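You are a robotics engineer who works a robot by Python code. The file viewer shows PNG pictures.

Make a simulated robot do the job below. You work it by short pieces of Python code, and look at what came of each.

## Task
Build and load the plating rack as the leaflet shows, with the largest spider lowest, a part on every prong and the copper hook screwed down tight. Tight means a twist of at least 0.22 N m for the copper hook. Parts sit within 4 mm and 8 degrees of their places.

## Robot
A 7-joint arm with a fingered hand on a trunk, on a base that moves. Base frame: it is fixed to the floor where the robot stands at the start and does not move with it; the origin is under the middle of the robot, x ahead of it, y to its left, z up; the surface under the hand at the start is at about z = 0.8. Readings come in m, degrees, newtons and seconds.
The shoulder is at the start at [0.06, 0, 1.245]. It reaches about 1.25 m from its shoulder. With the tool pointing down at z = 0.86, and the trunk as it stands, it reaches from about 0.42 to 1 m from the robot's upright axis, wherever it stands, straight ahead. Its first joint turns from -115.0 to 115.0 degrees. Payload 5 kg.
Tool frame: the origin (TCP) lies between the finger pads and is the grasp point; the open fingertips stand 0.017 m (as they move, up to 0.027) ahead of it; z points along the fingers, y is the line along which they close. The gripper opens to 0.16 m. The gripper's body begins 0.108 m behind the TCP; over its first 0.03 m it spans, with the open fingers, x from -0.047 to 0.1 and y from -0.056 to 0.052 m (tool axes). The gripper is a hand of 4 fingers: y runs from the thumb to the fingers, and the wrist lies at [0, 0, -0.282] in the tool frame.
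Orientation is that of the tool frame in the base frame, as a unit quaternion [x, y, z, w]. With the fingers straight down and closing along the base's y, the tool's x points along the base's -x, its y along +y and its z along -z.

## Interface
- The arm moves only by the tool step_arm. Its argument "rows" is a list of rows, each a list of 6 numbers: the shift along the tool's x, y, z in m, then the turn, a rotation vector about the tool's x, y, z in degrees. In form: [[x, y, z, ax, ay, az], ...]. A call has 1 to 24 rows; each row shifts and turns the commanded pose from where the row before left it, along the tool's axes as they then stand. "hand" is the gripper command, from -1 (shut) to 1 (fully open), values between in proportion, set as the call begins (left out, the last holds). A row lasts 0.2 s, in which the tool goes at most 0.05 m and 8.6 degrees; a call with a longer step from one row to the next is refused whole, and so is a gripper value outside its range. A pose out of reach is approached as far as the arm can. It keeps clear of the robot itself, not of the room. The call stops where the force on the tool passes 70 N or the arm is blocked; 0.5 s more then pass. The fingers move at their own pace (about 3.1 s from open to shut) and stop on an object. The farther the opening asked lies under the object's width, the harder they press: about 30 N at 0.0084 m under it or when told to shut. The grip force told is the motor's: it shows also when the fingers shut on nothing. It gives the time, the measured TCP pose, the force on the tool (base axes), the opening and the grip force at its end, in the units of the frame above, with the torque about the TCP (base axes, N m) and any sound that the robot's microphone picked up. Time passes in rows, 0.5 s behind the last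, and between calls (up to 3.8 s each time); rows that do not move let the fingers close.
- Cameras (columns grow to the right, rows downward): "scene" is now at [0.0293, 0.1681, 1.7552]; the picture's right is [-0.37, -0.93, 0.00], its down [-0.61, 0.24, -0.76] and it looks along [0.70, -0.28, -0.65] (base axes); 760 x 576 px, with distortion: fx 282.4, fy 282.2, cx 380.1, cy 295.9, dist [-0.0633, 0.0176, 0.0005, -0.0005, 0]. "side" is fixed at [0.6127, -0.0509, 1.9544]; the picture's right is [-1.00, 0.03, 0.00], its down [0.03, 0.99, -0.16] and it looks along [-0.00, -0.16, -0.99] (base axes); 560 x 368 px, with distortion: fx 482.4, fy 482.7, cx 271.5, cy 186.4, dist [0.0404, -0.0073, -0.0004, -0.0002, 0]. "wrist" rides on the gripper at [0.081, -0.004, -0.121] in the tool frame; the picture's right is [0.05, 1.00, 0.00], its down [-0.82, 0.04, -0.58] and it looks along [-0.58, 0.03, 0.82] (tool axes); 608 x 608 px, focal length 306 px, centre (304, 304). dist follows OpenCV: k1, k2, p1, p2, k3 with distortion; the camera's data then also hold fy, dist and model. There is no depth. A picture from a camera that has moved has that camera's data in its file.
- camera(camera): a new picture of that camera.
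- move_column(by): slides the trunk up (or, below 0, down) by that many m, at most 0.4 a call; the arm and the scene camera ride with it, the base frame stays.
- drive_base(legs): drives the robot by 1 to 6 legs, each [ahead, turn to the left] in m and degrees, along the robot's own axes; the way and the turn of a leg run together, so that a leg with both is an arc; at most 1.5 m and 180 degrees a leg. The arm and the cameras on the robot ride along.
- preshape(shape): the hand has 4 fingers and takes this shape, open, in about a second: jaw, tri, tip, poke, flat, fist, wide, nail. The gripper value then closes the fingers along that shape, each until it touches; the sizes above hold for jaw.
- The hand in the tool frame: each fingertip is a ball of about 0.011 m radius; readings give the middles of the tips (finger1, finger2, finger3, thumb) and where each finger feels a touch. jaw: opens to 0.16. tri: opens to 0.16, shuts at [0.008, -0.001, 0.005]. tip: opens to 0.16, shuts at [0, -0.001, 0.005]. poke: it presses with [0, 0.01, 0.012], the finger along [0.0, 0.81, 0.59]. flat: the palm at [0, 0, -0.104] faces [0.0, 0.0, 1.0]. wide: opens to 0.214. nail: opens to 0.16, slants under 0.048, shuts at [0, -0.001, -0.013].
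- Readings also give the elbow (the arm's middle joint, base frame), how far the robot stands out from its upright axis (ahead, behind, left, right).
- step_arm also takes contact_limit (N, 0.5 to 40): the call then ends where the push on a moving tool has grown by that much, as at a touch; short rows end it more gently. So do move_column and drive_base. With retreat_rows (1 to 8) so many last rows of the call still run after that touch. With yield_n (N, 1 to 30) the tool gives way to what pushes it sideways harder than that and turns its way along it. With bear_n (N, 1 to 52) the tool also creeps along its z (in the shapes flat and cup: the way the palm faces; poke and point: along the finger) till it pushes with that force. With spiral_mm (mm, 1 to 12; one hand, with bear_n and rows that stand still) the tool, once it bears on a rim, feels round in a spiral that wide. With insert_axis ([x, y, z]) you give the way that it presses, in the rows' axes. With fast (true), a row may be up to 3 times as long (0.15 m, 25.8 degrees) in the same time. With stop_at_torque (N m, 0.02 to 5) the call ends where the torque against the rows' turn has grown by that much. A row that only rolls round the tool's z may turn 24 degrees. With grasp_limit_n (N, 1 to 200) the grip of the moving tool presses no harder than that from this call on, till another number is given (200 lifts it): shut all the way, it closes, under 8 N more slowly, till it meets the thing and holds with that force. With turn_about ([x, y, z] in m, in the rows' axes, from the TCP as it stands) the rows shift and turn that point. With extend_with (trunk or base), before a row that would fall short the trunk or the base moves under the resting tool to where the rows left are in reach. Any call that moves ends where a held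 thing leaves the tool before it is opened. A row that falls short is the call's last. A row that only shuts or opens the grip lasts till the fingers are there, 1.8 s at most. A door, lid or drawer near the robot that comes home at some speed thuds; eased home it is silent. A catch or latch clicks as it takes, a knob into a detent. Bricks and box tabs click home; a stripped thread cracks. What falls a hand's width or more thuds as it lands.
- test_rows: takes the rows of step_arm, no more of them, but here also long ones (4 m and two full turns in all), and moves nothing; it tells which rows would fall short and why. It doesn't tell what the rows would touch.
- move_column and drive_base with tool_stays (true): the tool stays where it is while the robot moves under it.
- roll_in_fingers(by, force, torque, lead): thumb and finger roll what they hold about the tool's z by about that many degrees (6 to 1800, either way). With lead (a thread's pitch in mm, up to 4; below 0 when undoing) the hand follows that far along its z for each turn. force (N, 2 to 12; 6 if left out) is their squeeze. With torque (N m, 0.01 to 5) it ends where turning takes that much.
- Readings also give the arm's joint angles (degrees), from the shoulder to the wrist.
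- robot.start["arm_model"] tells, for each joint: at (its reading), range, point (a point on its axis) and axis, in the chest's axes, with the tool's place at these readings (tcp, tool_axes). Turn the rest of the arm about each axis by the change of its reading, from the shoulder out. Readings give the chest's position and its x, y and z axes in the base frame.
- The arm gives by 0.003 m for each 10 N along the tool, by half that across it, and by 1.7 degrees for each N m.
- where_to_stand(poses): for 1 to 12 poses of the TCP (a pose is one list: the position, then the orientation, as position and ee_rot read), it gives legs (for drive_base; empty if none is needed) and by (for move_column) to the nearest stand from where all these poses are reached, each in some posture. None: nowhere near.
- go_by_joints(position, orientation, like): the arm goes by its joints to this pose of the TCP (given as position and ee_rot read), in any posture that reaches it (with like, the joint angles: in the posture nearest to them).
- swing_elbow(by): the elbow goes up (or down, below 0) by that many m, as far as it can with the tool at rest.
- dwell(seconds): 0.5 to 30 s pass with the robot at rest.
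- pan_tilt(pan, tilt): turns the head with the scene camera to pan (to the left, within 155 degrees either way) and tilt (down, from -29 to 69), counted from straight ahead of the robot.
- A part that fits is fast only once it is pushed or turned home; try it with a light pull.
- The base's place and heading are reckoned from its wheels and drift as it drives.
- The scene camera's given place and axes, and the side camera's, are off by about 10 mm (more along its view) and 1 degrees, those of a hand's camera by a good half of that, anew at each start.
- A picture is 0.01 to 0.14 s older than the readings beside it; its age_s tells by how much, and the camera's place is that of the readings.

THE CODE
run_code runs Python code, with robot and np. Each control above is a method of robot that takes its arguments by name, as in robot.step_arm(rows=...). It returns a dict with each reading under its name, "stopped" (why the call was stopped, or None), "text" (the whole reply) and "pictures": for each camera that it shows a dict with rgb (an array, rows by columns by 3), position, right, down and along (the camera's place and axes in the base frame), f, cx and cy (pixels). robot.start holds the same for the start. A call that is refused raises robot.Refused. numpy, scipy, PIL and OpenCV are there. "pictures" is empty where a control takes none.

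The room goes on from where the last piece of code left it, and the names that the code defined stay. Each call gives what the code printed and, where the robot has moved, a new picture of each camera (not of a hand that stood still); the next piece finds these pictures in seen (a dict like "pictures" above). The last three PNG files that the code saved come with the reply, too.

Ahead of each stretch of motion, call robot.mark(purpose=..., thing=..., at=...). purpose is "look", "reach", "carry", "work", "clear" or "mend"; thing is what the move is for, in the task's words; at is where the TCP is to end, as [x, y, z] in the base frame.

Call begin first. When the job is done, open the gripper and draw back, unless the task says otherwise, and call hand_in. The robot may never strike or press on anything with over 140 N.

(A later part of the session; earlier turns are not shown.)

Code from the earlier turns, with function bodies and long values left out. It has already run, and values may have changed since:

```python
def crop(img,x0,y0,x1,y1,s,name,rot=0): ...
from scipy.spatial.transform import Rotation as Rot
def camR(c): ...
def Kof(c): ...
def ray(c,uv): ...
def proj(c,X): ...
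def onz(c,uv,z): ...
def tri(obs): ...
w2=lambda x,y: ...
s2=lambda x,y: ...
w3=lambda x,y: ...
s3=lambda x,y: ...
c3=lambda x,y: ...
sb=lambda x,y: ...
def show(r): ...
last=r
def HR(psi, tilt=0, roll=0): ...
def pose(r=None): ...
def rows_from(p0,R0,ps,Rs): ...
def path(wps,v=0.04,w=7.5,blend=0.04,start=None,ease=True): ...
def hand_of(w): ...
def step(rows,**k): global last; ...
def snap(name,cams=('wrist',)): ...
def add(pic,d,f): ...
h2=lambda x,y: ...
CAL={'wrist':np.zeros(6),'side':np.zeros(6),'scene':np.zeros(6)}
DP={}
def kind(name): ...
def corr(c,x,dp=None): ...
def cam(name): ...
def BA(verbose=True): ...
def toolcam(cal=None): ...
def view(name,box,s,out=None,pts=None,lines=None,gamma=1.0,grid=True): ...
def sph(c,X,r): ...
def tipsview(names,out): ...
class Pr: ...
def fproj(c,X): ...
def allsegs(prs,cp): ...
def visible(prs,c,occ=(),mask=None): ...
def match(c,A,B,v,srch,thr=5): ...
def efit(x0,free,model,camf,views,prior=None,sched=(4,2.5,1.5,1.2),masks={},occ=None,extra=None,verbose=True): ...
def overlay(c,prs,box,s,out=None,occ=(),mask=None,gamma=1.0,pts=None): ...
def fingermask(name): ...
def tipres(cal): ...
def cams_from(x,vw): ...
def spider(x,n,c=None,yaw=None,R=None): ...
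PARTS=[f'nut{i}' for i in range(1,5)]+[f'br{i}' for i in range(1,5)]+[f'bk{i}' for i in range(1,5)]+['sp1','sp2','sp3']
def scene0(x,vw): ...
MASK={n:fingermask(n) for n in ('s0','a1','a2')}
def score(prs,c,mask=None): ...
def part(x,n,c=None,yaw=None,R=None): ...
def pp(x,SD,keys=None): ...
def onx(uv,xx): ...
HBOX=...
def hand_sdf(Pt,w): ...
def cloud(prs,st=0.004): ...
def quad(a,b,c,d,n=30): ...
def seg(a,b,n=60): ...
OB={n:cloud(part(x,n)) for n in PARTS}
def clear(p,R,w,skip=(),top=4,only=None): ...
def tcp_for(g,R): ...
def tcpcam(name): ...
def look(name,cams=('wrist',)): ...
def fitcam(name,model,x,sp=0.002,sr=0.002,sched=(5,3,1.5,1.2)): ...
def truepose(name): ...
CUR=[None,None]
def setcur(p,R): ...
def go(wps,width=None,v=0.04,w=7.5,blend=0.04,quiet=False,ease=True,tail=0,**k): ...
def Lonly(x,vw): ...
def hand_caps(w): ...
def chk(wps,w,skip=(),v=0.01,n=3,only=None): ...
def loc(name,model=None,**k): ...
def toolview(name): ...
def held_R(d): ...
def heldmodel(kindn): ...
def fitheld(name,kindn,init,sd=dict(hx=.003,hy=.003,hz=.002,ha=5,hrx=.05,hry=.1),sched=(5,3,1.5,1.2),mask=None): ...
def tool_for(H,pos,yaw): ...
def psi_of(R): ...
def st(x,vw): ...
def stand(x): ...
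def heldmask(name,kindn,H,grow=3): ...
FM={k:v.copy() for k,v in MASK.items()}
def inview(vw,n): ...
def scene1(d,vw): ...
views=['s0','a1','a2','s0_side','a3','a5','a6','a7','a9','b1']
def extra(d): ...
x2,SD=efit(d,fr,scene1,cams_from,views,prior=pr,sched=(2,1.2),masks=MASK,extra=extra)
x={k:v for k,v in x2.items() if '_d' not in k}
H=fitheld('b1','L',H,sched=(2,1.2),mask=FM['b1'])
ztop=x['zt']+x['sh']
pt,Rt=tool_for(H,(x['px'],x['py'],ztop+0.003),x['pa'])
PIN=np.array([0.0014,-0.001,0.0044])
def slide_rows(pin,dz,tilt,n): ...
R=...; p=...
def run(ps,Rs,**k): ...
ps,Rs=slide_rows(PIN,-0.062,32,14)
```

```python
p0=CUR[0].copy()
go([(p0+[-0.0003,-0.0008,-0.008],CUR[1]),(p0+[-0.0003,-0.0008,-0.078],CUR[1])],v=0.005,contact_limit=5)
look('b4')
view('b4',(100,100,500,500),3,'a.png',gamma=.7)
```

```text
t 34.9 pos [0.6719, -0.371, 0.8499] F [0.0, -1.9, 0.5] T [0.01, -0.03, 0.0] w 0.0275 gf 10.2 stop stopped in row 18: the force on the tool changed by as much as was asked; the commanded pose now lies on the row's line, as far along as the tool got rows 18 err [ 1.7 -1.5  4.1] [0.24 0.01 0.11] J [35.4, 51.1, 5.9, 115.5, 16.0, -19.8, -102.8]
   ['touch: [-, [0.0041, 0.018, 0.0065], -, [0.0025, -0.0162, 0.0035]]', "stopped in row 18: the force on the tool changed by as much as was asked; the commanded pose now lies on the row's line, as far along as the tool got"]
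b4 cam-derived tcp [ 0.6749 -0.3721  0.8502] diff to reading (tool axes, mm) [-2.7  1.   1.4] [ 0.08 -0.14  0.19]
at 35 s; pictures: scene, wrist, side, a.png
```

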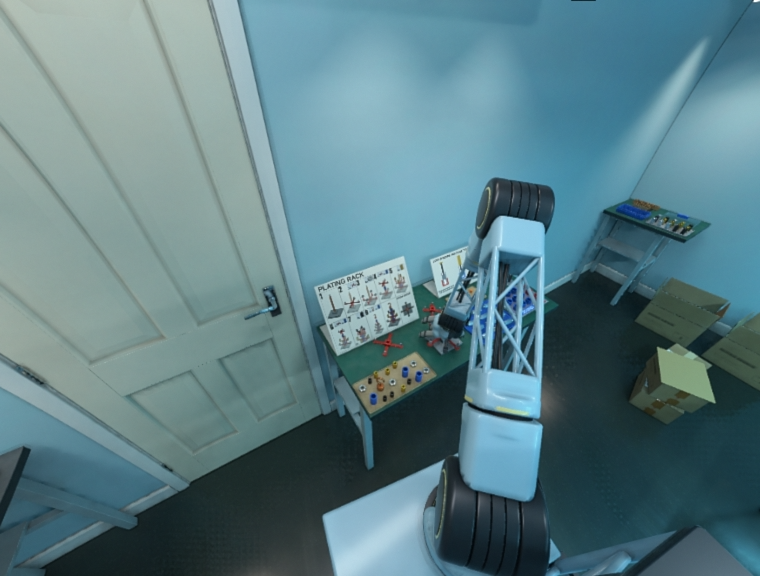

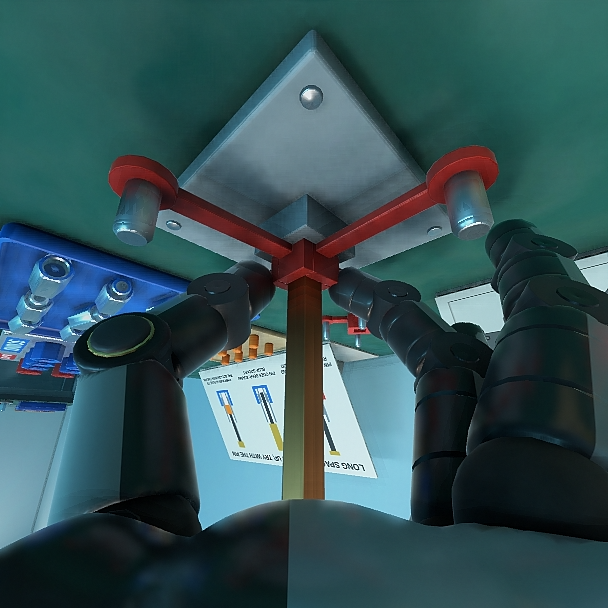

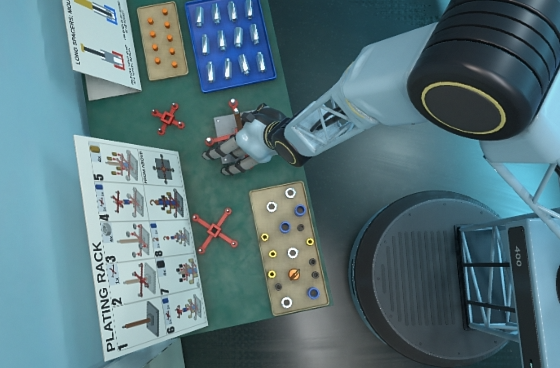

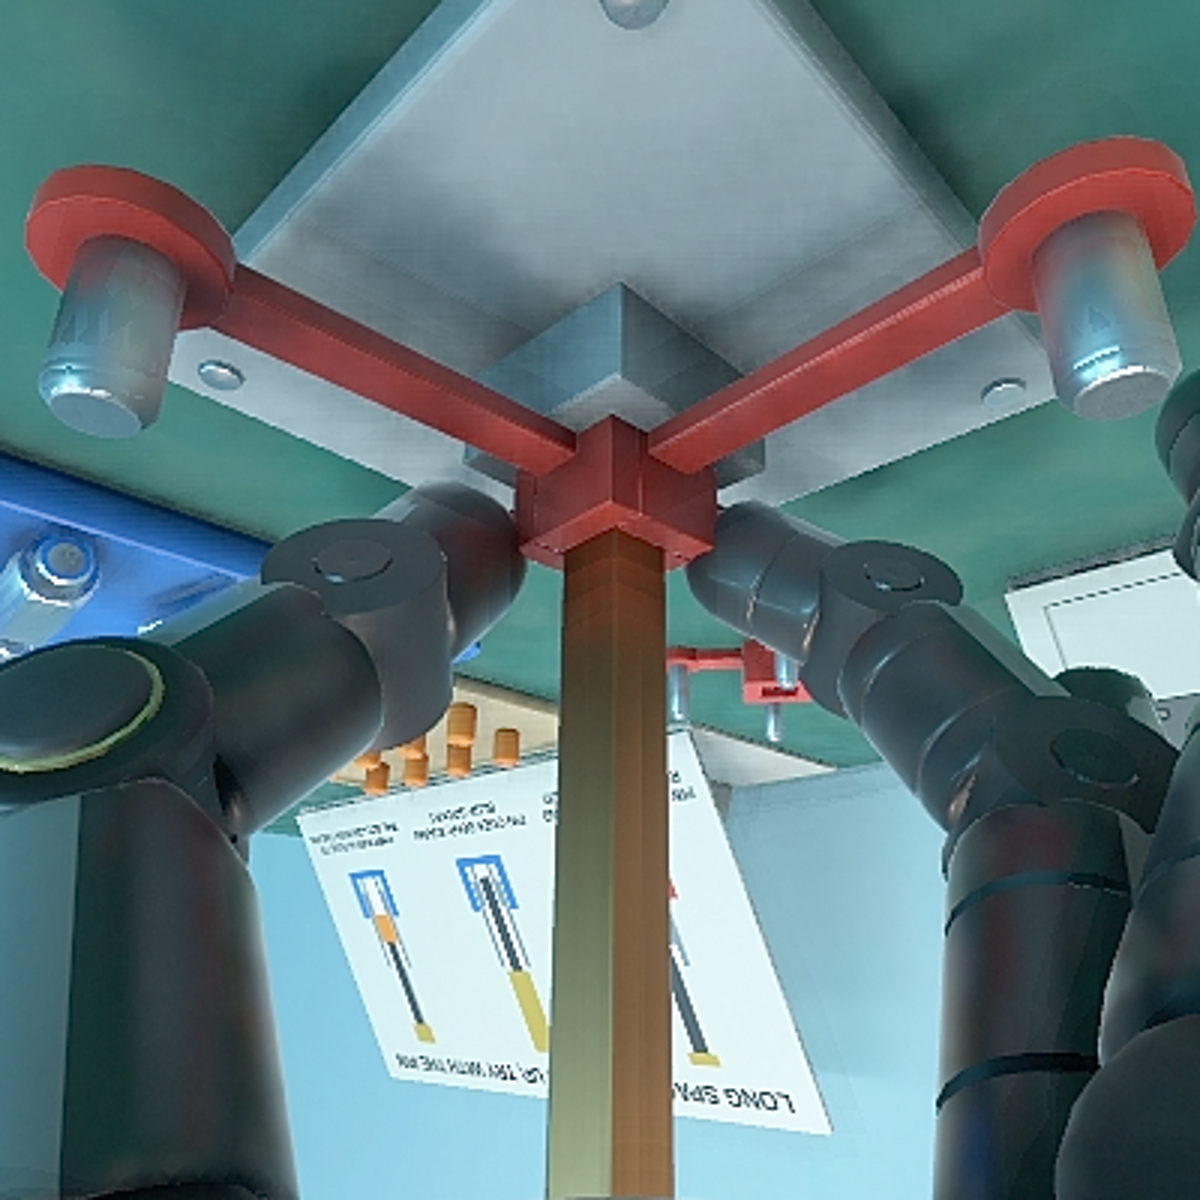

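```python
def onrack(d,n):
    return spider(d,n,c=(d[n+'x'],d[n+'y'],d[n+'z']),yaw=d[n+'a'],R=Rot.from_rotvec([d.get(n+'rx',0),d.get(n+'ry',0),0]).as_matrix())
x.update(Lx=x['px'],Ly=x['py'],Lz=x['zt']+x['bh'],La=x['pa'],Lrx=0.,Lry=0.)
d=dict(x); fr={f'b4_d{i}':(0.003 if i<3 else 0.003) for i in range(6)}; d.update({k:0. for k in fr}); fr.update(Lx=.0005,Ly=.0005,Lz=.002,La=3,Lrx=.02,Lry=.02)
d,SD=efit(d,fr,lambda d,v:stand(d)+onrack(d,'L'),cams_from,['b4'],masks=MASK,sched=(6,4,2.5,1.5,1.2)); pp(d,SD); print(x['Lz'])
DP['b4']=np.array([d[f'b4_d{i}'] for i in range(6)]); print(truepose('b4')[0])
overlay(cam('b4'),stand(d)+onrack(d,'L'),(100,20,520,380),3.5,'a.png',mask=MASK['b4'],gamma=.7)
def hand_caps(w,sq=5):
    fy=w/2+0.010; ty=-(w/2+0.012); al=np.radians(np.interp(w,[0,.05,.1,.16],[53,39,22,-10])); at=np.radians(np.interp(w,[0,.05,.1,.16],[34,20,7,-12]))
    F=[(0,.029,-.104),(0,np.interp(w,[0,.05,.1],[.052,.062,.066]),np.interp(w,[0,.05,.1],[-.049,-.055,-.059])),(0,fy+.027*np.sin(al),.006-.027*np.cos(al)),(0,fy,.006)]
    T=[(0,-.031,-.105),(0,np.interp(w,[0,.05,.1],[-.055,-.065,-.072]),np.interp(w,[0,.05,.1],[-.051,-.058,-.063])),(0,ty-.025*np.sin(at),.004-.025*np.cos(at)),(0,ty,.004)]
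    o=[]; ch=[('fin',F,(.014,.012,.0095)),('thumb',T,(.017,.014,.0115))]
    for s in(1,-1):
        ch.append((f'spare{s:+d}',[(s*.03,.029,-.104),(s*.03,.0765,-.0635),(s*.03,.102,-.031),(s*.03,.124,-.0145)],(.014,.012,.011)))
        ch.append((f'spareC{s:+d}',[(s*.03,.029,-.104),(s*.03,.072,-.059),(s*.03,.094,-.025),(s*.03,.109,-.002)],(.014,.012,.012)))
        if SQ[0]>6: ch.append((f'spareD{s:+d}',[(s*.03,.029,-.104),(s*.03,.067,-.055),(s*.03,.085,-.02),(s*.03,.094,.005)],(.014,.012,.012)))
    for nm,c,rs in ch:
        for i in range(3): o.append((f'{nm}{i}',np.array(c[i]),np.array(c[i+1]),rs[i]))
    o.append(('tnail',np.array([-.007,ty-.003,.0165]),np.array([.007,ty-.003,.0165]),.0015)); o.append(('fnail',np.array([-.005,fy,.016]),np.array([.005,fy,.016]),.0015))
    o.append(('arm',np.array([0,0,-.19]),np.array([0,0,-.30]),.045))
    return o
SQ=[10]
HBOX[2]=('box',np.array([-.069,-.012,-.18]),np.array([-.045,.012,-.138]))
OB['L']=cloud(onrack(d,'L')); OB['stand']=cloud(stand(x)); OB.pop('posttop',None)
ZTR=x['zt']+x['tray']
for n in PARTS[:4]:
    for k in range(6):
        psi=(x[n+'a']-90+60*k+270)%360-270; R=HR(psi,0,0.5); p=np.array([x[n+'x'],x[n+'y'],ZTR+0.0175])-R.apply([0,-.001,0])
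        print(n,round(psi),clear(p,R,0.034,skip=(n,),top=2))
def prong(n,k): a=np.radians(x[n+'a']+90*k); return np.array([x[n+'x']+x[n+'r']*np.cos(a),x[n+'y']+x[n+'r']*np.sin(a),x[n+'z']+x['armh']])
for k in range(4):
    print('prong',k,prong('L',k),[(psi,clear(prong('L',k)+[0,0,.018],HR(psi),0.032,skip=('L',),top=1)[0][0]) for psi in range(-270,90,15) if clear(prong('L',k)+[0,0,.018],HR(psi),0.032,skip=('L',),top=1)[0][0]>4])
```

```text
{'b4': (225, 0.37)}
b4_d0 -2.27±0.26; b4_d1 0.19±0.23; b4_d2 -0.46±0.43; b4_d3 -1.81±1.62; b4_d4 1.03±2.16; b4_d5 -0.09±1.85; Lx 671.45±0.16; Ly -370.15±0.12; Lz 831.38±0.19; La 12.41±0.16; Lrx 3.95±2.59; Lry -46.07±2.82
0.8308038398531272
[ 0.6726 -0.372   0.8498]
nut1 -74 [(-2.3, 'rim', 'spareD-12'), (6.3, 'nut2', 'fin2')]
nut1 -14 [(-8.9, 'br2', 'spareC-12'), (-2.0, 'rim', 'thumb2')]
nut1 46 [(-5.6, 'sp1', 'fin1'), (-1.6, 'rim', 'thumb2')]
nut1 -254 [(2.1, 'rim', 'fin2'), (7.3, 'nut2', 'thumb2')]
nut1 -194 [(-1.5, 'rim', 'fin2'), (3.8, 'sp1', 'thumb1')]
nut1 -134 [(-7.4, 'L', 'spare+12'), (-6.4, 'sp1', 'thumb1')]
nut2 -38 [(-2.1, 'rim', 'spareD+12'), (-0.4, 'br2', 'spareD+12')]
nut2 22 [(-9.7, 'sp2', 'fin1'), (-6.1, 'br3', 'spareC-12')]
nut2 82 [(-6.3, 'sp1', 'fin1'), (-1.1, 'rim', 'spareD-12')]
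nut2 -218 [(-1.7, 'rim', 'spareD-12'), (4.4, 'nut1', 'fin2')]
nut2 -158 [(-7.9, 'sp2', 'thumb1'), (-1.5, 'L', 'spareC+12')]
nut2 -98 [(-5.0, 'M', 'spareC+12'), (-2.1, 'sp1', 'thumb1')]
nut3 -38 [(-6.3, 'bk4', 'spareD+12'), (-4.4, 'hook', 'spareD+10')]
nut3 22 [(-8.2, 'hook', 'fin1'), (-6.3, 'sp2', 'thumb1')]
nut3 82 [(-3.8, 'br3', 'thumb2'), (1.4, 'bk2', 'fin2')]
nut3 -218 [(-9.0, 'sp1', 'spareD+12'), (-1.1, 'br1', 'fin2')]
nut3 -158 [(-13.4, 'hook', 'thumb1'), (-9.5, 'sp2', 'fin1')]
nut3 -98 [(-7.5, 'br3', 'fin2'), (-0.5, 'rim', 'spareD-12')]
nut4 -41 [(2.6, 'rim', 'fin2'), (5.9, 'hook', 'thumb0')]
nut4 19 [(-8.6, 'bk4', 'thumb2'), (-1.4, 'rim', 'fin2')]
nut4 79 [(-2.1, 'rim', 'spareD+12'), (2.9, 'sp3', 'spareD+11')]
nut4 -221 [(-12.3, 'hook', 'spareD+10'), (-2.0, 'bk3', 'spareD-12')]
nut4 -161 [(-8.9, 'bk4', 'fin2'), (-3.0, 'hook', 'spareD-10')]
nut4 -101 [(3.9, 'rim', 'fin2'), (7.7, 'sp3', 'thumb1')]
prong 0 [ 0.7483 -0.3572  0.8355] [(-195, 12.8), (-150, 7.7), (-135, 5.5), (-105, 7.2), (45, 5.5)]
prong 1 [ 0.6583 -0.2933  0.8355] [(-225, 5.5), (-105, 12.8), (-60, 7.7), (-45, 5.5), (-15, 7.2), (30, 4.4)]
prong 2 [ 0.5944 -0.3833  0.8355] [(-240, 4.4), (-135, 5.5), (-15, 12.8), (30, 7.7), (45, 5.5), (75, 7.2)]
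prong 3 [ 0.6844 -0.4472  0.8355] [(-240, 7.7), (-225, 5.5), (-195, 7.2), (-150, 4.4), (-45, 5.5), (75, 12.8)]
at 35 s; pictures: a.png
```

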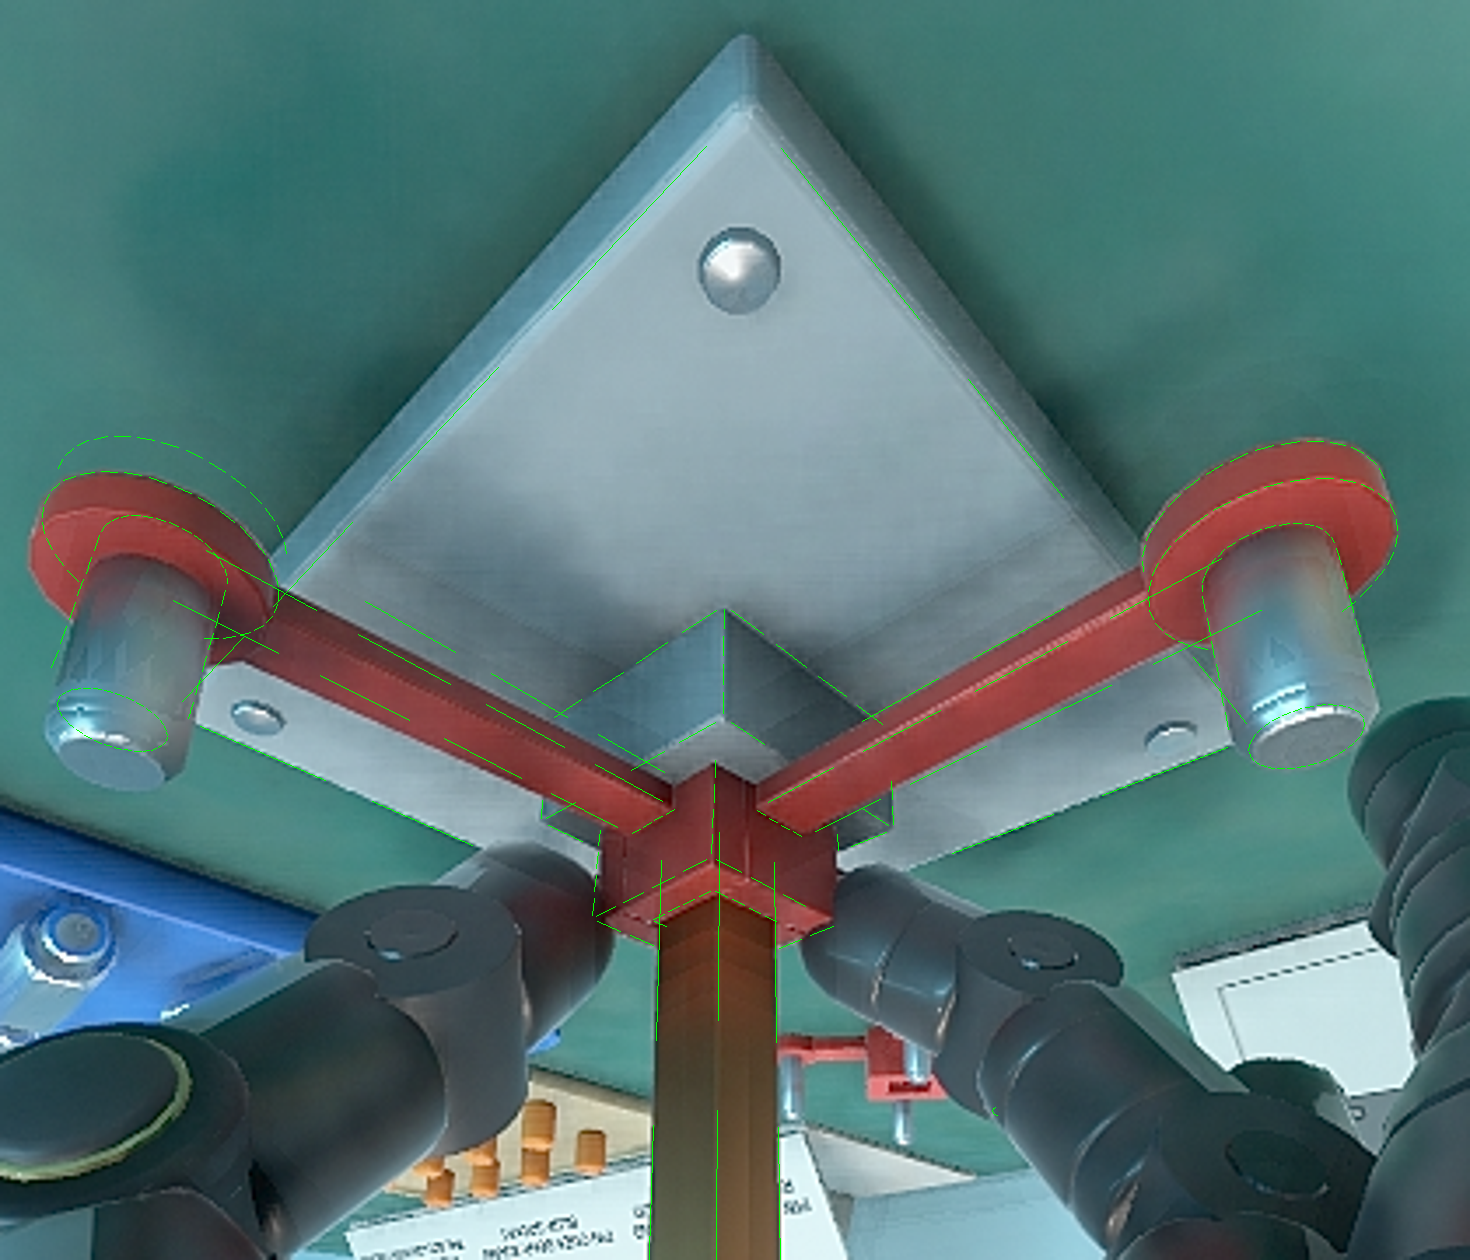

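```python
x.update(Lx=x['px'],Ly=x['py'],Lz=x['zt']+x['bh'],La=x['pa']+1.5,Lrx=0.,Lry=0.); OB['L']=cloud(onrack(x,'L'))
SQ=[5]
def hexw(n,psi):
    t=n[:2]
    if t in('sp','bk'): return 2*x[t+'R'],0
    off=(psi+90-x[n+'a']+30)%60-30; R=0.012 if t=='nu' else 0.008
    return 2*R/np.cos(np.pi/6)*np.cos(np.radians(30-abs(off))),off
def scan(n,h,skip=(),roll=0.5,tilt=0,marg=0.006,thr=1.5,psis=range(-270,90,5)):
    out=[]
    for psi in psis:
        R=HR(psi,tilt,roll); w,off=hexw(n,psi); p=tcp_for([x[n+'x'],x[n+'y'],ZTR+h],R)
        c=min(clear(p,R,w+marg,skip=(n,)+tuple(skip),top=1)[0],clear(p+[0,0,.012],R,w+marg,skip=(n,)+tuple(skip),top=1)[0])
        if c[0]>thr: out.append(f'{psi}({off:.0f}):{c[0]} {c[1]}/{c[2]}')
    print(n,' | '.join(out))
for n in PARTS[:4]: scan(n,0.013,skip=('L',) if 0 else ())
```

```text
nut1 -270(-16):2.9 rim/fin2 | -265(-11):3.0 rim/fin2 | -260(-6):3.3 rim/fin2 | -255(-1):3.7 rim/fin2 | -250(4):3.6 rim/fin2 | -245(9):3.7 rim/fin2 | -240(14):4.0 rim/fin2 | -235(19):4.0 nut2/thumb2 | -230(24):3.7 nut2/thumb2 | -225(29):3.4 rim/fin2 | -220(-26):2.1 rim/fin2 | -95(-21):2.2 rim/thumb2 | -90(-16):2.0 rim/thumb2 | -85(-11):2.1 rim/thumb2 | -80(-6):2.4 rim/thumb2 | -75(-1):2.8 rim/thumb2 | -70(4):2.7 rim/thumb2 | -65(9):2.8 rim/thumb2 | -60(14):3.0 nut2/fin2 | 65(19):1.9 rim/tnail | 70(24):3.3 rim/tnail | 75(29):4.3 rim/fin2 | 80(-26):3.6 rim/fin2 | 85(-21):3.1 rim/fin2
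nut2 -260(18):3.3 sp1/fin1 | -255(23):6.3 nut1/fin2 | -250(28):4.1 nut1/fin2 | -245(-27):2.4 nut1/fin2 | -240(-22):1.6 nut1/fin2 | -235(-17):1.8 nut1/fin2 | -230(-12):2.8 nut1/fin2 | -225(-7):3.4 nut1/fin2 | -220(-2):4.8 nut1/fin2 | -215(3):6.6 nut1/fin2 | -210(8):8.4 nut1/fin2 | -205(13):10.3 nut1/fin2 | -200(18):9.8 stand/spareC+12 | -195(23):7.3 stand/spareC+12 | -190(28):6.5 stand/spareC+12 | -185(-27):6.3 stand/spareC+12 | -120(-22):3.6 sp1/thumb1 | -85(13):2.5 sp1/thumb1 | -80(18):3.6 M/spareC-12 | -55(-17):3.0 nut1/thumb2 | -50(-12):3.9 nut1/thumb2 | -45(-7):5.2 nut1/thumb2 | -40(-2):4.8 M/spareC-12
nut3 -130(28):1.6 bk2/thumb2
nut4 -120(-19):1.6 rim/tnail | -115(-14):3.0 rim/tnail | -110(-9):4.8 rim/tnail | -105(-4):5.9 rim/fin2 | -100(1):5.4 rim/fin2 | -95(6):4.1 sp3/thumb1 | -50(-9):3.2 sp3/thumb1 | -45(-4):4.8 rim/fin2 | -40(1):3.6 rim/fin2 | 60(-19):2.0 bk4/thumb2 | 65(-14):4.4 rim/fin2 | 70(-9):5.4 rim/thumb2 | 75(-4):4.9 rim/thumb2 | 80(1):4.5 rim/thumb2 | 85(6):3.1 sp3/fin1
at 35 s; pictures: none, as the robot has not moved
```

```python
for tl in (0,-10,10): print('tilt',tl); scan('nut3',0.013,skip=('nut1','nut2','nut4'),tilt=tl,marg=0.004,thr=0)
nuts=PARTS[:4]
for n in ('sp1','sp2','sp3'): scan(n,0.032,skip=nuts+['L'],thr=6,psis=range(-270,90,15))
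for n in PARTS[4:8]: scan(n,0.020,skip=nuts+['L','M'],thr=3,psis=range(-270,90,10))
for n in PARTS[8:12]: scan(n,0.015,skip=PARTS[:8]+['L','M'],thr=2,psis=range(-270,90,10))
```

```text
tilt 0
nut3 -135(23):2.6 hook/thumb1 | -130(28):2.2 bk2/thumb2 | -125(-27):0.9 bk2/thumb2 | -120(-22):0.3 bk2/thumb2 | -115(-17):0.8 bk2/thumb2
tilt -10
nut3 -135(23):0.9 sp2/fin1 | -130(28):1.0 bk2/thumb2 | -125(-27):0.2 bk2/thumb2 | -120(-22):0.3 bk2/thumb2 | -115(-17):0.1 rim/spareC-12 | -110(-12):1.2 rim/spareC-12 | -40(-2):1.2 br1/thumb2 | -35(3):3.5 br1/thumb2 | -30(8):2.1 hook/spareC+10
tilt 10
nut3 -130(28):1.2 hook/thumb1 | -125(-27):1.7 bk2/thumb2 | -120(-22):0.6 bk2/thumb2 | -115(-17):0.3 br3/fin1 | 75(-7):0.9 bk2/fin2
sp1 -270(0):15.8 sp2/thumb2 | -255(0):8.1 sp2/thumb2 | -135(0):11.5 bk1/tnail | -120(0):15.0 rim/tnail | -105(0):15.0 rim/tnail | -90(0):15.5 rim/tnail | 30(0):7.8 bk1/fnail | 45(0):13.6 bk1/fin2 | 60(0):16.0 rim/fnail | 75(0):16.0 rim/fnail
sp2 -180(0):14.7 sp1/fin2 | -165(0):22.4 bk1/thumb2 | -150(0):16.5 bk1/thumb2 | -135(0):9.7 bk1/tnail
sp3 -270(0):14.0 hook/thumb1 | -255(0):17.2 rim/fnail | -240(0):16.7 bk3/fin2 | -225(0):10.4 bk3/fnail | -90(0):7.9 br4/spareC-12 | -75(0):15.4 rim/tnail | -60(0):15.0 bk3/tnail | -45(0):7.8 bk3/tnail
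br1 -270(-14):6.4 rim/fnail | -260(-4):6.8 rim/fnail | -250(6):6.1 rim/fnail | -240(16):5.1 rim/fnail | -230(26):4.2 rim/fnail | -100(-24):4.7 br2/spareC+12 | 60(16):3.7 bk1/thumb2 | 70(26):4.3 rim/fnail | 80(-24):5.4 rim/fnail
br2 -200(-25):3.1 rim/tnail | -190(-15):3.3 rim/tnail | -120(-5):4.0 rim/fnail | -110(5):4.0 rim/fnail | -100(15):4.6 sp2/thumb1 | -30(25):3.9 rim/fnail | -20(-25):4.2 rim/fnail
br3 -260(-14):3.3 rim/tnail | -250(-4):3.3 rim/tnail | -100(26):5.2 rim/fnail | -90(-24):5.2 rim/fnail | -80(-14):5.6 rim/fnail | -70(-4):5.6 rim/fnail | -60(6):5.7 rim/fnail | -50(16):6.0 rim/fnail | -40(26):6.5 sp2/thumb1 | -30(-24):4.6 sp2/thumb1
br4 -60(18):3.3 hook/thumb0 | -50(28):4.2 rim/fnail | -40(-22):4.0 rim/fnail | -30(-12):4.0 rim/fnail
bk1 -220(0):4.6 sp1/fin2 | -130(0):2.4 sp2/fin2 | -50(0):3.0 sp2/fin2
bk2 
bk3 
bk4 -190(0):5.0 sp2/spare+12 | -160(0):11.4 sp2/spare-12 | -150(0):11.0 rim/fin2 | -140(0):7.7 rim/spareC-12 | -130(0):5.7 rim/fnail | -120(0):3.7 rim/fnail | -110(0):2.4 rim/fnail | -20(0):2.8 hook/thumb2 | -10(0):6.9 hook/thumb2 | 0(0):10.7 hook/thumb2 | 10(0):14.4 hook/thumb2 | 20(0):12.4 rim/tnail | 30(0):8.6 rim/tnail | 40(0):5.2 rim/tnail | 50(0):2.4 rim/tnail
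at 35 s; pictures: none, as the robot has not moved
```

```python
HBOX[1]=('cam',np.array([.05,-.022,-.155]),np.array([.103,.014,-.108]))
def scanP(n,k,t,h,others,tilt=0,thr=4,psis=range(-270,90,5),w=None):
    # others: prong indices that carry a part
    pk=prong(n,k); save=dict(OB)
    Q=OB[n]; OB[n]=Q[np.linalg.norm(Q[:,:2]-pk[:2],axis=1)>0.013]; OB[n]=OB[n][(OB[n][:,2]>x[n+'z']+0.006)]
    for j in others: OB[f'on{j}']=cloud(part(x,t,c=prong(n,j),yaw=0))
    out=[]
    for psi in psis:
        R=HR(psi,tilt,0.5); p=tcp_for(pk+[0,0,h],R); c=clear(p,R,w or 2*x[t[:2]+'R']+0.008,top=1)[0]
        if c[0]>thr: out.append(f'{psi}:{c[0]} {c[1]}/{c[2]}')
    OB.clear(); OB.update(save); print(n,k,' | '.join(out))
for k in range(4): scanP('L',k,'nut1',0.013,[j for j in range(4) if j!=k])
from scipy.optimize import minimize
best=[]
for psi in list(range(-145,-105,5))+list(range(-45,-20,3)):
    for tl in (-14,-10,-7,-4,0,5):
        for ro in (-2,0,2):
            R=HR(psi,tl,ro); w,off=hexw('nut3',psi); p=tcp_for([x['nut3x'],x['nut3y'],ZTR+0.0135],R)
            c=min(clear(p+[0,0,dz],R,w+0.004,skip=('nut1','nut2','nut3','nut4','rim'),top=1)[0] for dz in (0,.012)); best.append((c,psi,round(off),tl,ro))
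for b in sorted(best,reverse=True)[:10]: print(b)
```

```text
L 0 -150:5.6 stand/box | -145:11.5 stand/box | -140:10.3 stand/palm | -135:6.6 stand/palm | -105:6.1 stand/palm | -25:4.9 stand/palm | -20:8.8 stand/palm | -15:4.4 stand/cam
L 1 -60:5.6 stand/box | -55:11.5 stand/box | -50:10.3 stand/palm | -45:6.6 stand/palm | -15:6.1 stand/palm | -10:5.4 stand/thumb0 | 35:7.3 stand/palm | 40:4.1 stand/palm | 65:4.9 stand/palm | 70:8.8 stand/palm | 75:4.4 stand/cam
L 2 -235:7.3 stand/palm | -230:4.1 stand/palm | -205:4.9 stand/palm | -200:8.8 stand/palm | -195:4.4 stand/cam | 30:5.6 stand/box | 35:11.5 stand/box | 40:10.3 stand/palm | 45:6.6 stand/palm | 75:6.1 stand/palm | 80:5.4 stand/thumb0
L 3 -240:5.6 stand/box | -235:11.5 stand/box | -230:10.3 stand/palm | -225:6.6 stand/palm | -195:6.1 stand/palm | -190:5.4 stand/thumb0 | -145:7.3 stand/palm | -140:4.1 stand/palm | -115:4.9 stand/palm | -110:8.8 stand/palm | -105:4.4 stand/cam
((5.5, 'br1', 'thumb2'), -33, 5, -14, -2)
((5.3, 'br1', 'thumb2'), -33, 5, -14, 0)
((5.1, 'br1', 'thumb2'), -33, 5, -14, 2)
((4.3, 'hook', 'spareC+10'), -30, 8, -14, -2)
((4.2, 'br1', 'thumb2'), -36, 2, -14, -2)
((4.1, 'hook', 'spareC+10'), -30, 8, -14, 2)
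((4.1, 'hook', 'spareC+10'), -30, 8, -14, 0)
((3.9, 'hook', 'spareC+10'), -33, 5, -10, -2)
((3.9, 'br1', 'thumb2'), -36, 2, -14, 0)
((3.8, 'hook', 'spareC+10'), -33, 5, -10, 2)
at 35 s; pictures: none, as the robot has not moved
```

```python
setcur(*truepose('b4'))
def gpose(n,psi,h,tilt=0,roll=0.5):
    R=HR(psi,tilt,roll); return tcp_for([x[n+'x'],x[n+'y'],ZTR+h],R),R
pg,Rg=gpose('nut2',-41,0.013)
w1=CUR[0]+CUR[1].apply([0,0,-0.045])+[0,0,.008]
wps=[(w1,CUR[1]),((0.607,-0.29,0.925),HR(-38,17,1)),(pg+[0,0,0.06],HR(-41,2,.5)),(pg+[0,0,0.035],Rg)]
SQ=[10]; chk(wps,0.038,n=5); SQ=[5]
robot.mark(purpose='clear',thing='largest spider',at=[float(v) for v in w1])
go([tuple(CUR)],width=0.038)
robot.mark(purpose='reach',thing='nut',at=[float(v) for v in pg])
go(wps,v=0.03,w=6)
HERE=['M','S']+PARTS[:]   # things still on the table
RACK=[lambda d:onrack(d,'L')]
def scene2(d,vw):
    o=stand(d)+sum([f(d) for f in RACK],[]) if inview(vw,'p') else []
    for n in HERE:
        if inview(vw,n): o+=spider(d,n) if n in 'LMS' else part(d,n)
    return o
p,R=loc('c1',scene2)
overlay(cam('c1'),scene2(x,'c1'),(0,20,608,400),2.5,'a.png',mask=MASK['c1'])
```

```text
clear [(2.4, 'L', 'fin2', '1/29'), (6.1, 'stand', 'palm', '1/29'), (18.7, 'br2', 'spareD+12', '29/29'), (24.3, 'nut1', 'tnail', '29/29'), (28.2, 'M', 'spareC-12', '29/29')]
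t 36.4 pos [0.6713, -0.3696, 0.8494] F [0.3, 1.1, -0.2] T [-0.01, -0.03, -0.02] w 0.0378 gf 0.2 stop None rows 1 err [-1.3  2.4 -0.4] [0.05 0.1  0.18] J [35.3, 51.1, 5.9, 115.6, 16.1, -19.9, -102.8]
   ['mean force: [0.26, -1.04, 0.7]']
t 39.0 pos [0.6031, -0.1896, 0.8574] F [0.4, 0.6, -0.1] T [0.02, 0.01, -0.01] w 0.0375 gf 0.1 stop None rows 11 err [-0.6  2.8 -0.9] [-0.24  0.03  0.29] J [9.3, 46.6, -12.3, 115.8, 27.5, 20.2, -93.0]
c1 cam-derived tcp [ 0.6039 -0.1909  0.856 ] diff to reading (tool axes, mm) [-1.5 -0.5  1.4] [-0.1   0.12  0.16]
{'c1': (1315, 0.27)}
 cam shift mm [-1.46  0.6   0.34] deg [-0.21 -0.01  0.09] sd [0.05 0.05 0.05]
 true [ 0.6026 -0.1907  0.8565] vs CUR [-1.1  1.8 -1.7] [-0.3   0.04  0.23]
at 39 s; pictures: scene, wrist, side, a.png
```

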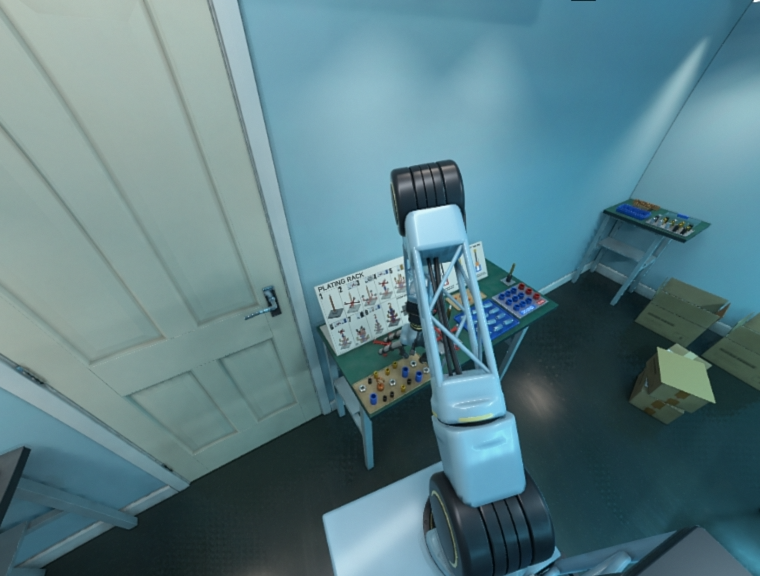

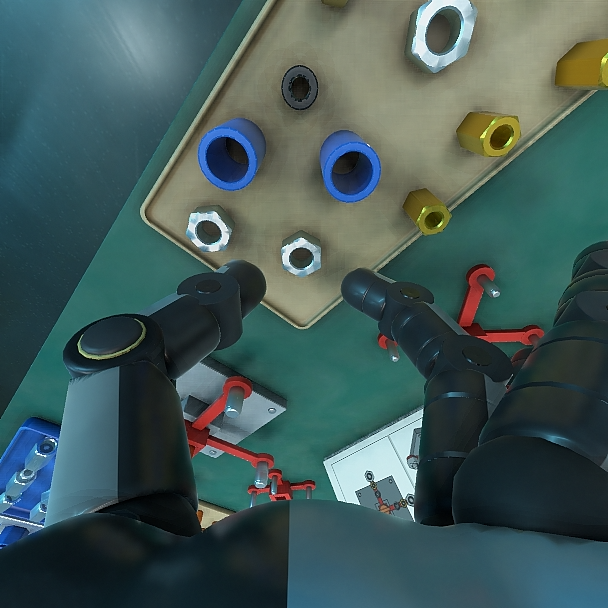

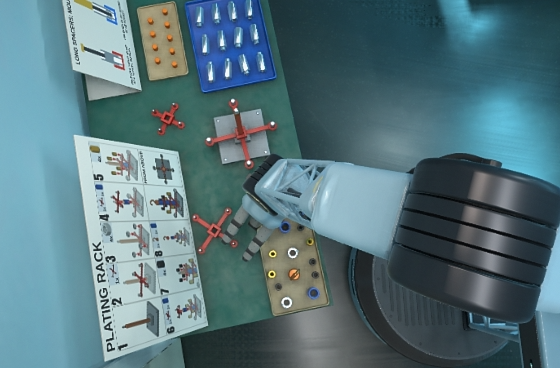

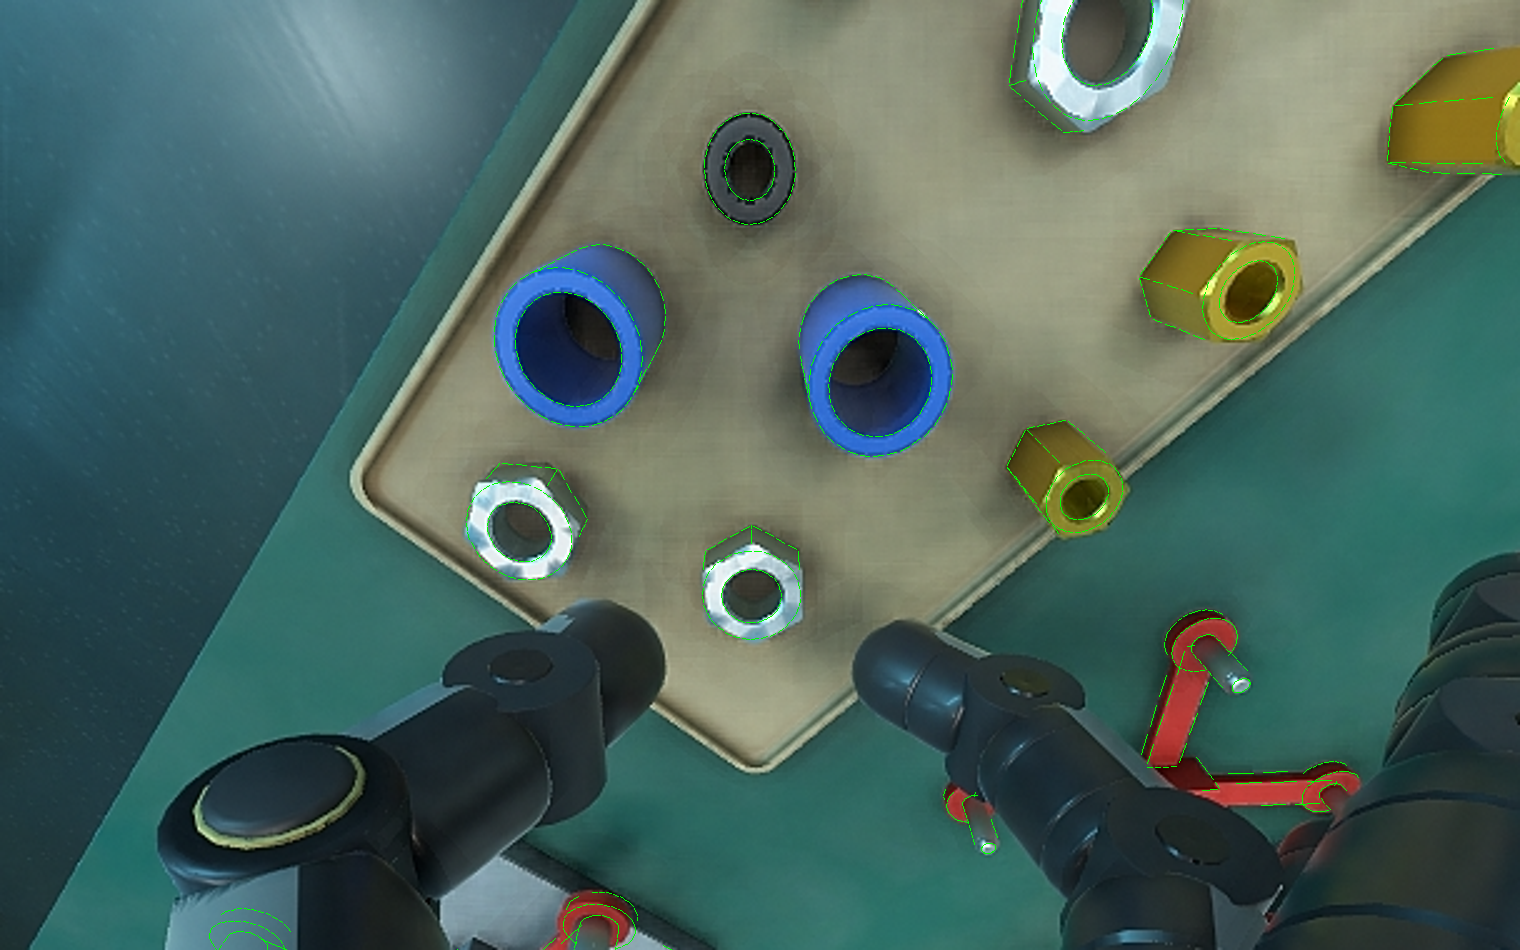

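```python
setcur(p,R)
pg,Rg=gpose('nut2',-40,0.012); print(pg)
go([(pg+[0,0,0.015],Rg),(pg,Rg)],v=0.005,contact_limit=2.5,width=0.032,blend=0.004)
p,R=loc('c2',scene2); print('nut in tool',np.round(R.inv().apply(np.array([x['nut2x'],x['nut2y'],ZTR])-p)*1e3,1))
view('c2',(200,210,410,340),6,'a.png',gamma=.8)
```

```text
[ 0.6037 -0.1924  0.8223]
t 41.3 pos [0.6026, -0.1913, 0.8244] F [0.9, 0.0, 1.6] T [0.01, 0.04, 0.0] w 0.0299 gf 0.1 stop None rows 9 err [-1.1  1.1  2.1] [ 0.29 -0.17 -0.24] J [11.9, 49.9, -9.5, 114.7, 27.7, 17.4, -94.4]
   ['touch: [-, -, -, [-0.0009, -0.0322, 0.0185]]']
c2 cam-derived tcp [ 0.6036 -0.1913  0.8222] diff to reading (tool axes, mm) [-0.8  0.7  2.2] [0.13 0.09 0.07]
{'c2': (839, 0.32)}
 cam shift mm [-1.02 -0.05  0.6 ] deg [-0.15 -0.21  0.07] sd [0.05 0.03 0.04]
 true [ 0.6032 -0.1916  0.8232] vs CUR [-0.5  0.9  0.9] [ 0.1  -0.23 -0.23]
nut in tool [-0.9 -1.5 17.9]
at 41 s; pictures: scene, wrist, side, a.png
```

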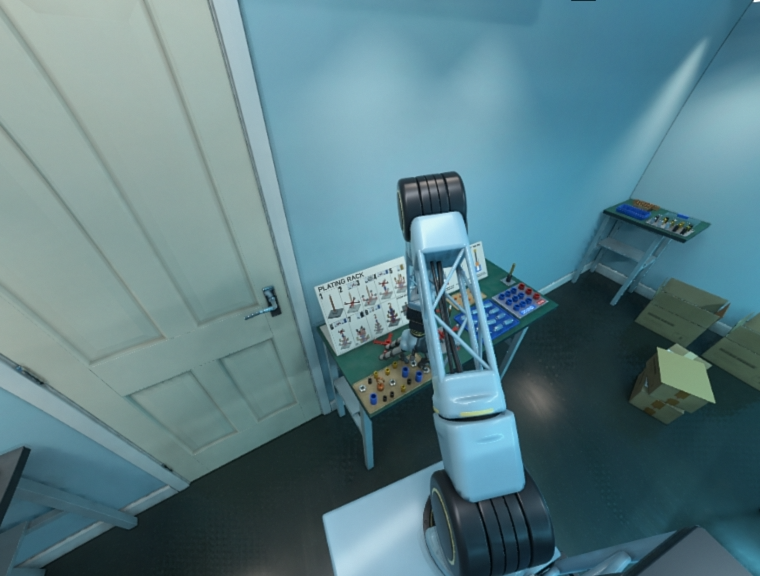

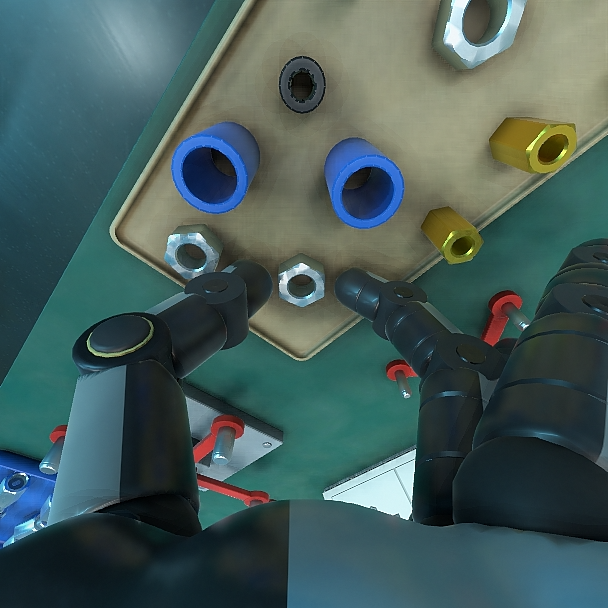

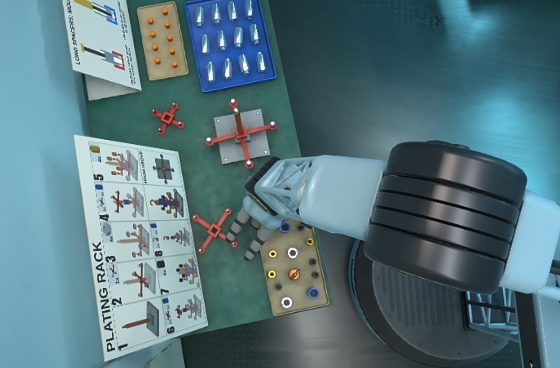

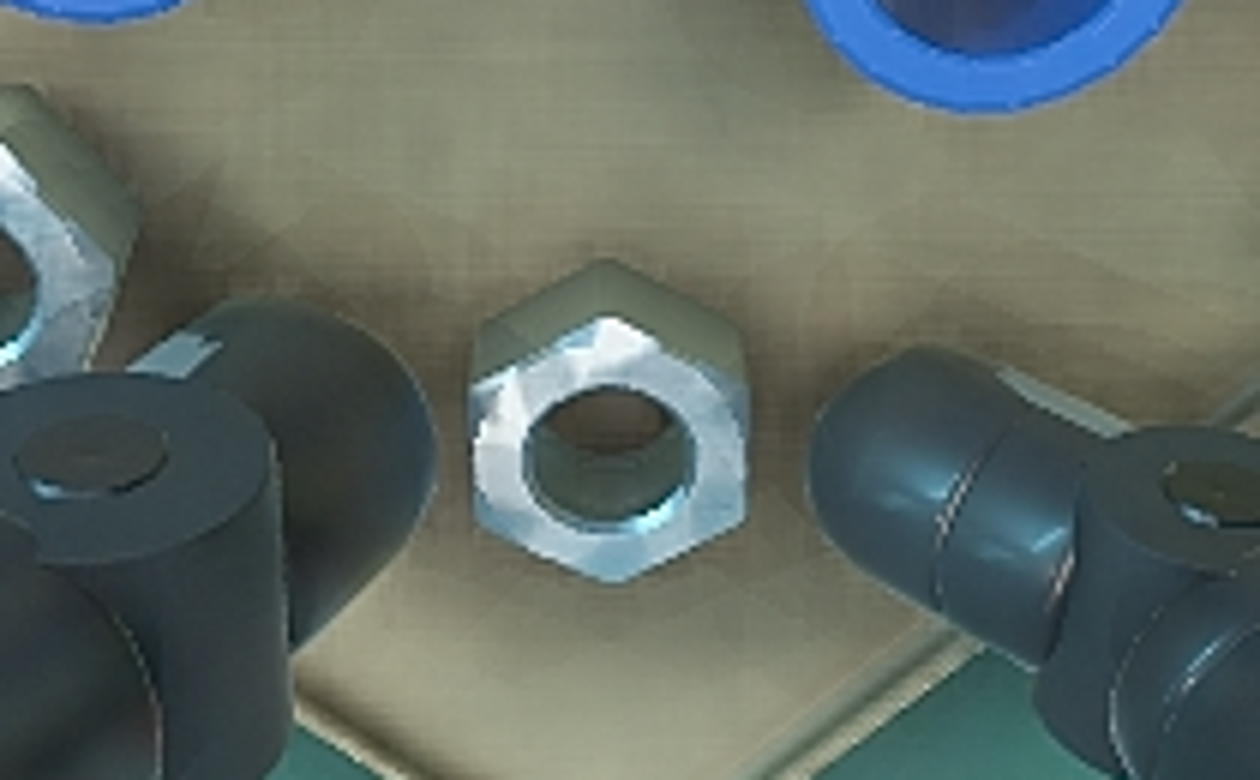

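```python
go([tuple(CUR)],width=0.0,grasp_limit_n=5,tail=1); print(last['fingertips'])
snap('c3',('wrist','side')); MASK['c3']=fingermask('c3')
def fitrack(n,views,fixcam=(),sched=(4,2.5,1.5,1.2),extra_free={},model=None):
    d=dict(x); fr={}
    for vw in views:
        for i in range(6): d[f'{vw}_d{i}']=DP.get(vw,np.zeros(6))[i]; fr[f'{vw}_d{i}']=0.002 if i<3 else 0.002
    fr.update({n+'x':.0004,n+'y':.0004,n+'z':.001,n+'a':3,n+'rx':.01,n+'ry':.01}); fr.update(extra_free)
    d,SD=efit(d,fr,model or scene2,cams_from,views,masks=MASK,sched=sched); pp(d,SD,[k for k in SD if '_d' not in k]); return d,SD
x['La']=x['pa']
d,SD=fitrack('L',['c3_side'],model=lambda d,v:stand(d)+onrack(d,'L'))
overlay(cams_from(d,'c3_side'),stand(d)+onrack(d,'L'),(190,85,290,185),10,'a.png')
view('c3',(200,210,410,340),6,'b.png',gamma=.8)
```

```text
t 42.8 pos [0.6025, -0.1913, 0.8239] F [-0.3, -0.6, 0.4] T [0.0, 0.02, -0.02] w 0.0209 gf 4.2 stop None rows 2 err [-1.2  1.1  1.6] [ 0.29 -0.17 -0.24] J [12.0, 50.0, -9.4, 114.7, 27.7, 17.3, -94.5]
   ['mean force: [-0.21, -0.12, 0.45]', 'touch: [-, [0.0, 0.0109, 0.0053], -, [0.0001, -0.0148, 0.0072]]']
[[0.0308, 0.1093, -0.0036], [0.0, 0.0202, 0.0069], [-0.0303, 0.1094, -0.0018], [0.0003, -0.0231, 0.0042]]
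{'c3_side': (565, 0.25)}
Lx 671.49±0.24; Ly -370.35±0.29; Lz 830.95±0.86; La 12.76±0.19; Lrx -1.57±8.10; Lry 1.99±8.09
at 43 s; pictures: scene, wrist, side, a.png, b.png
```

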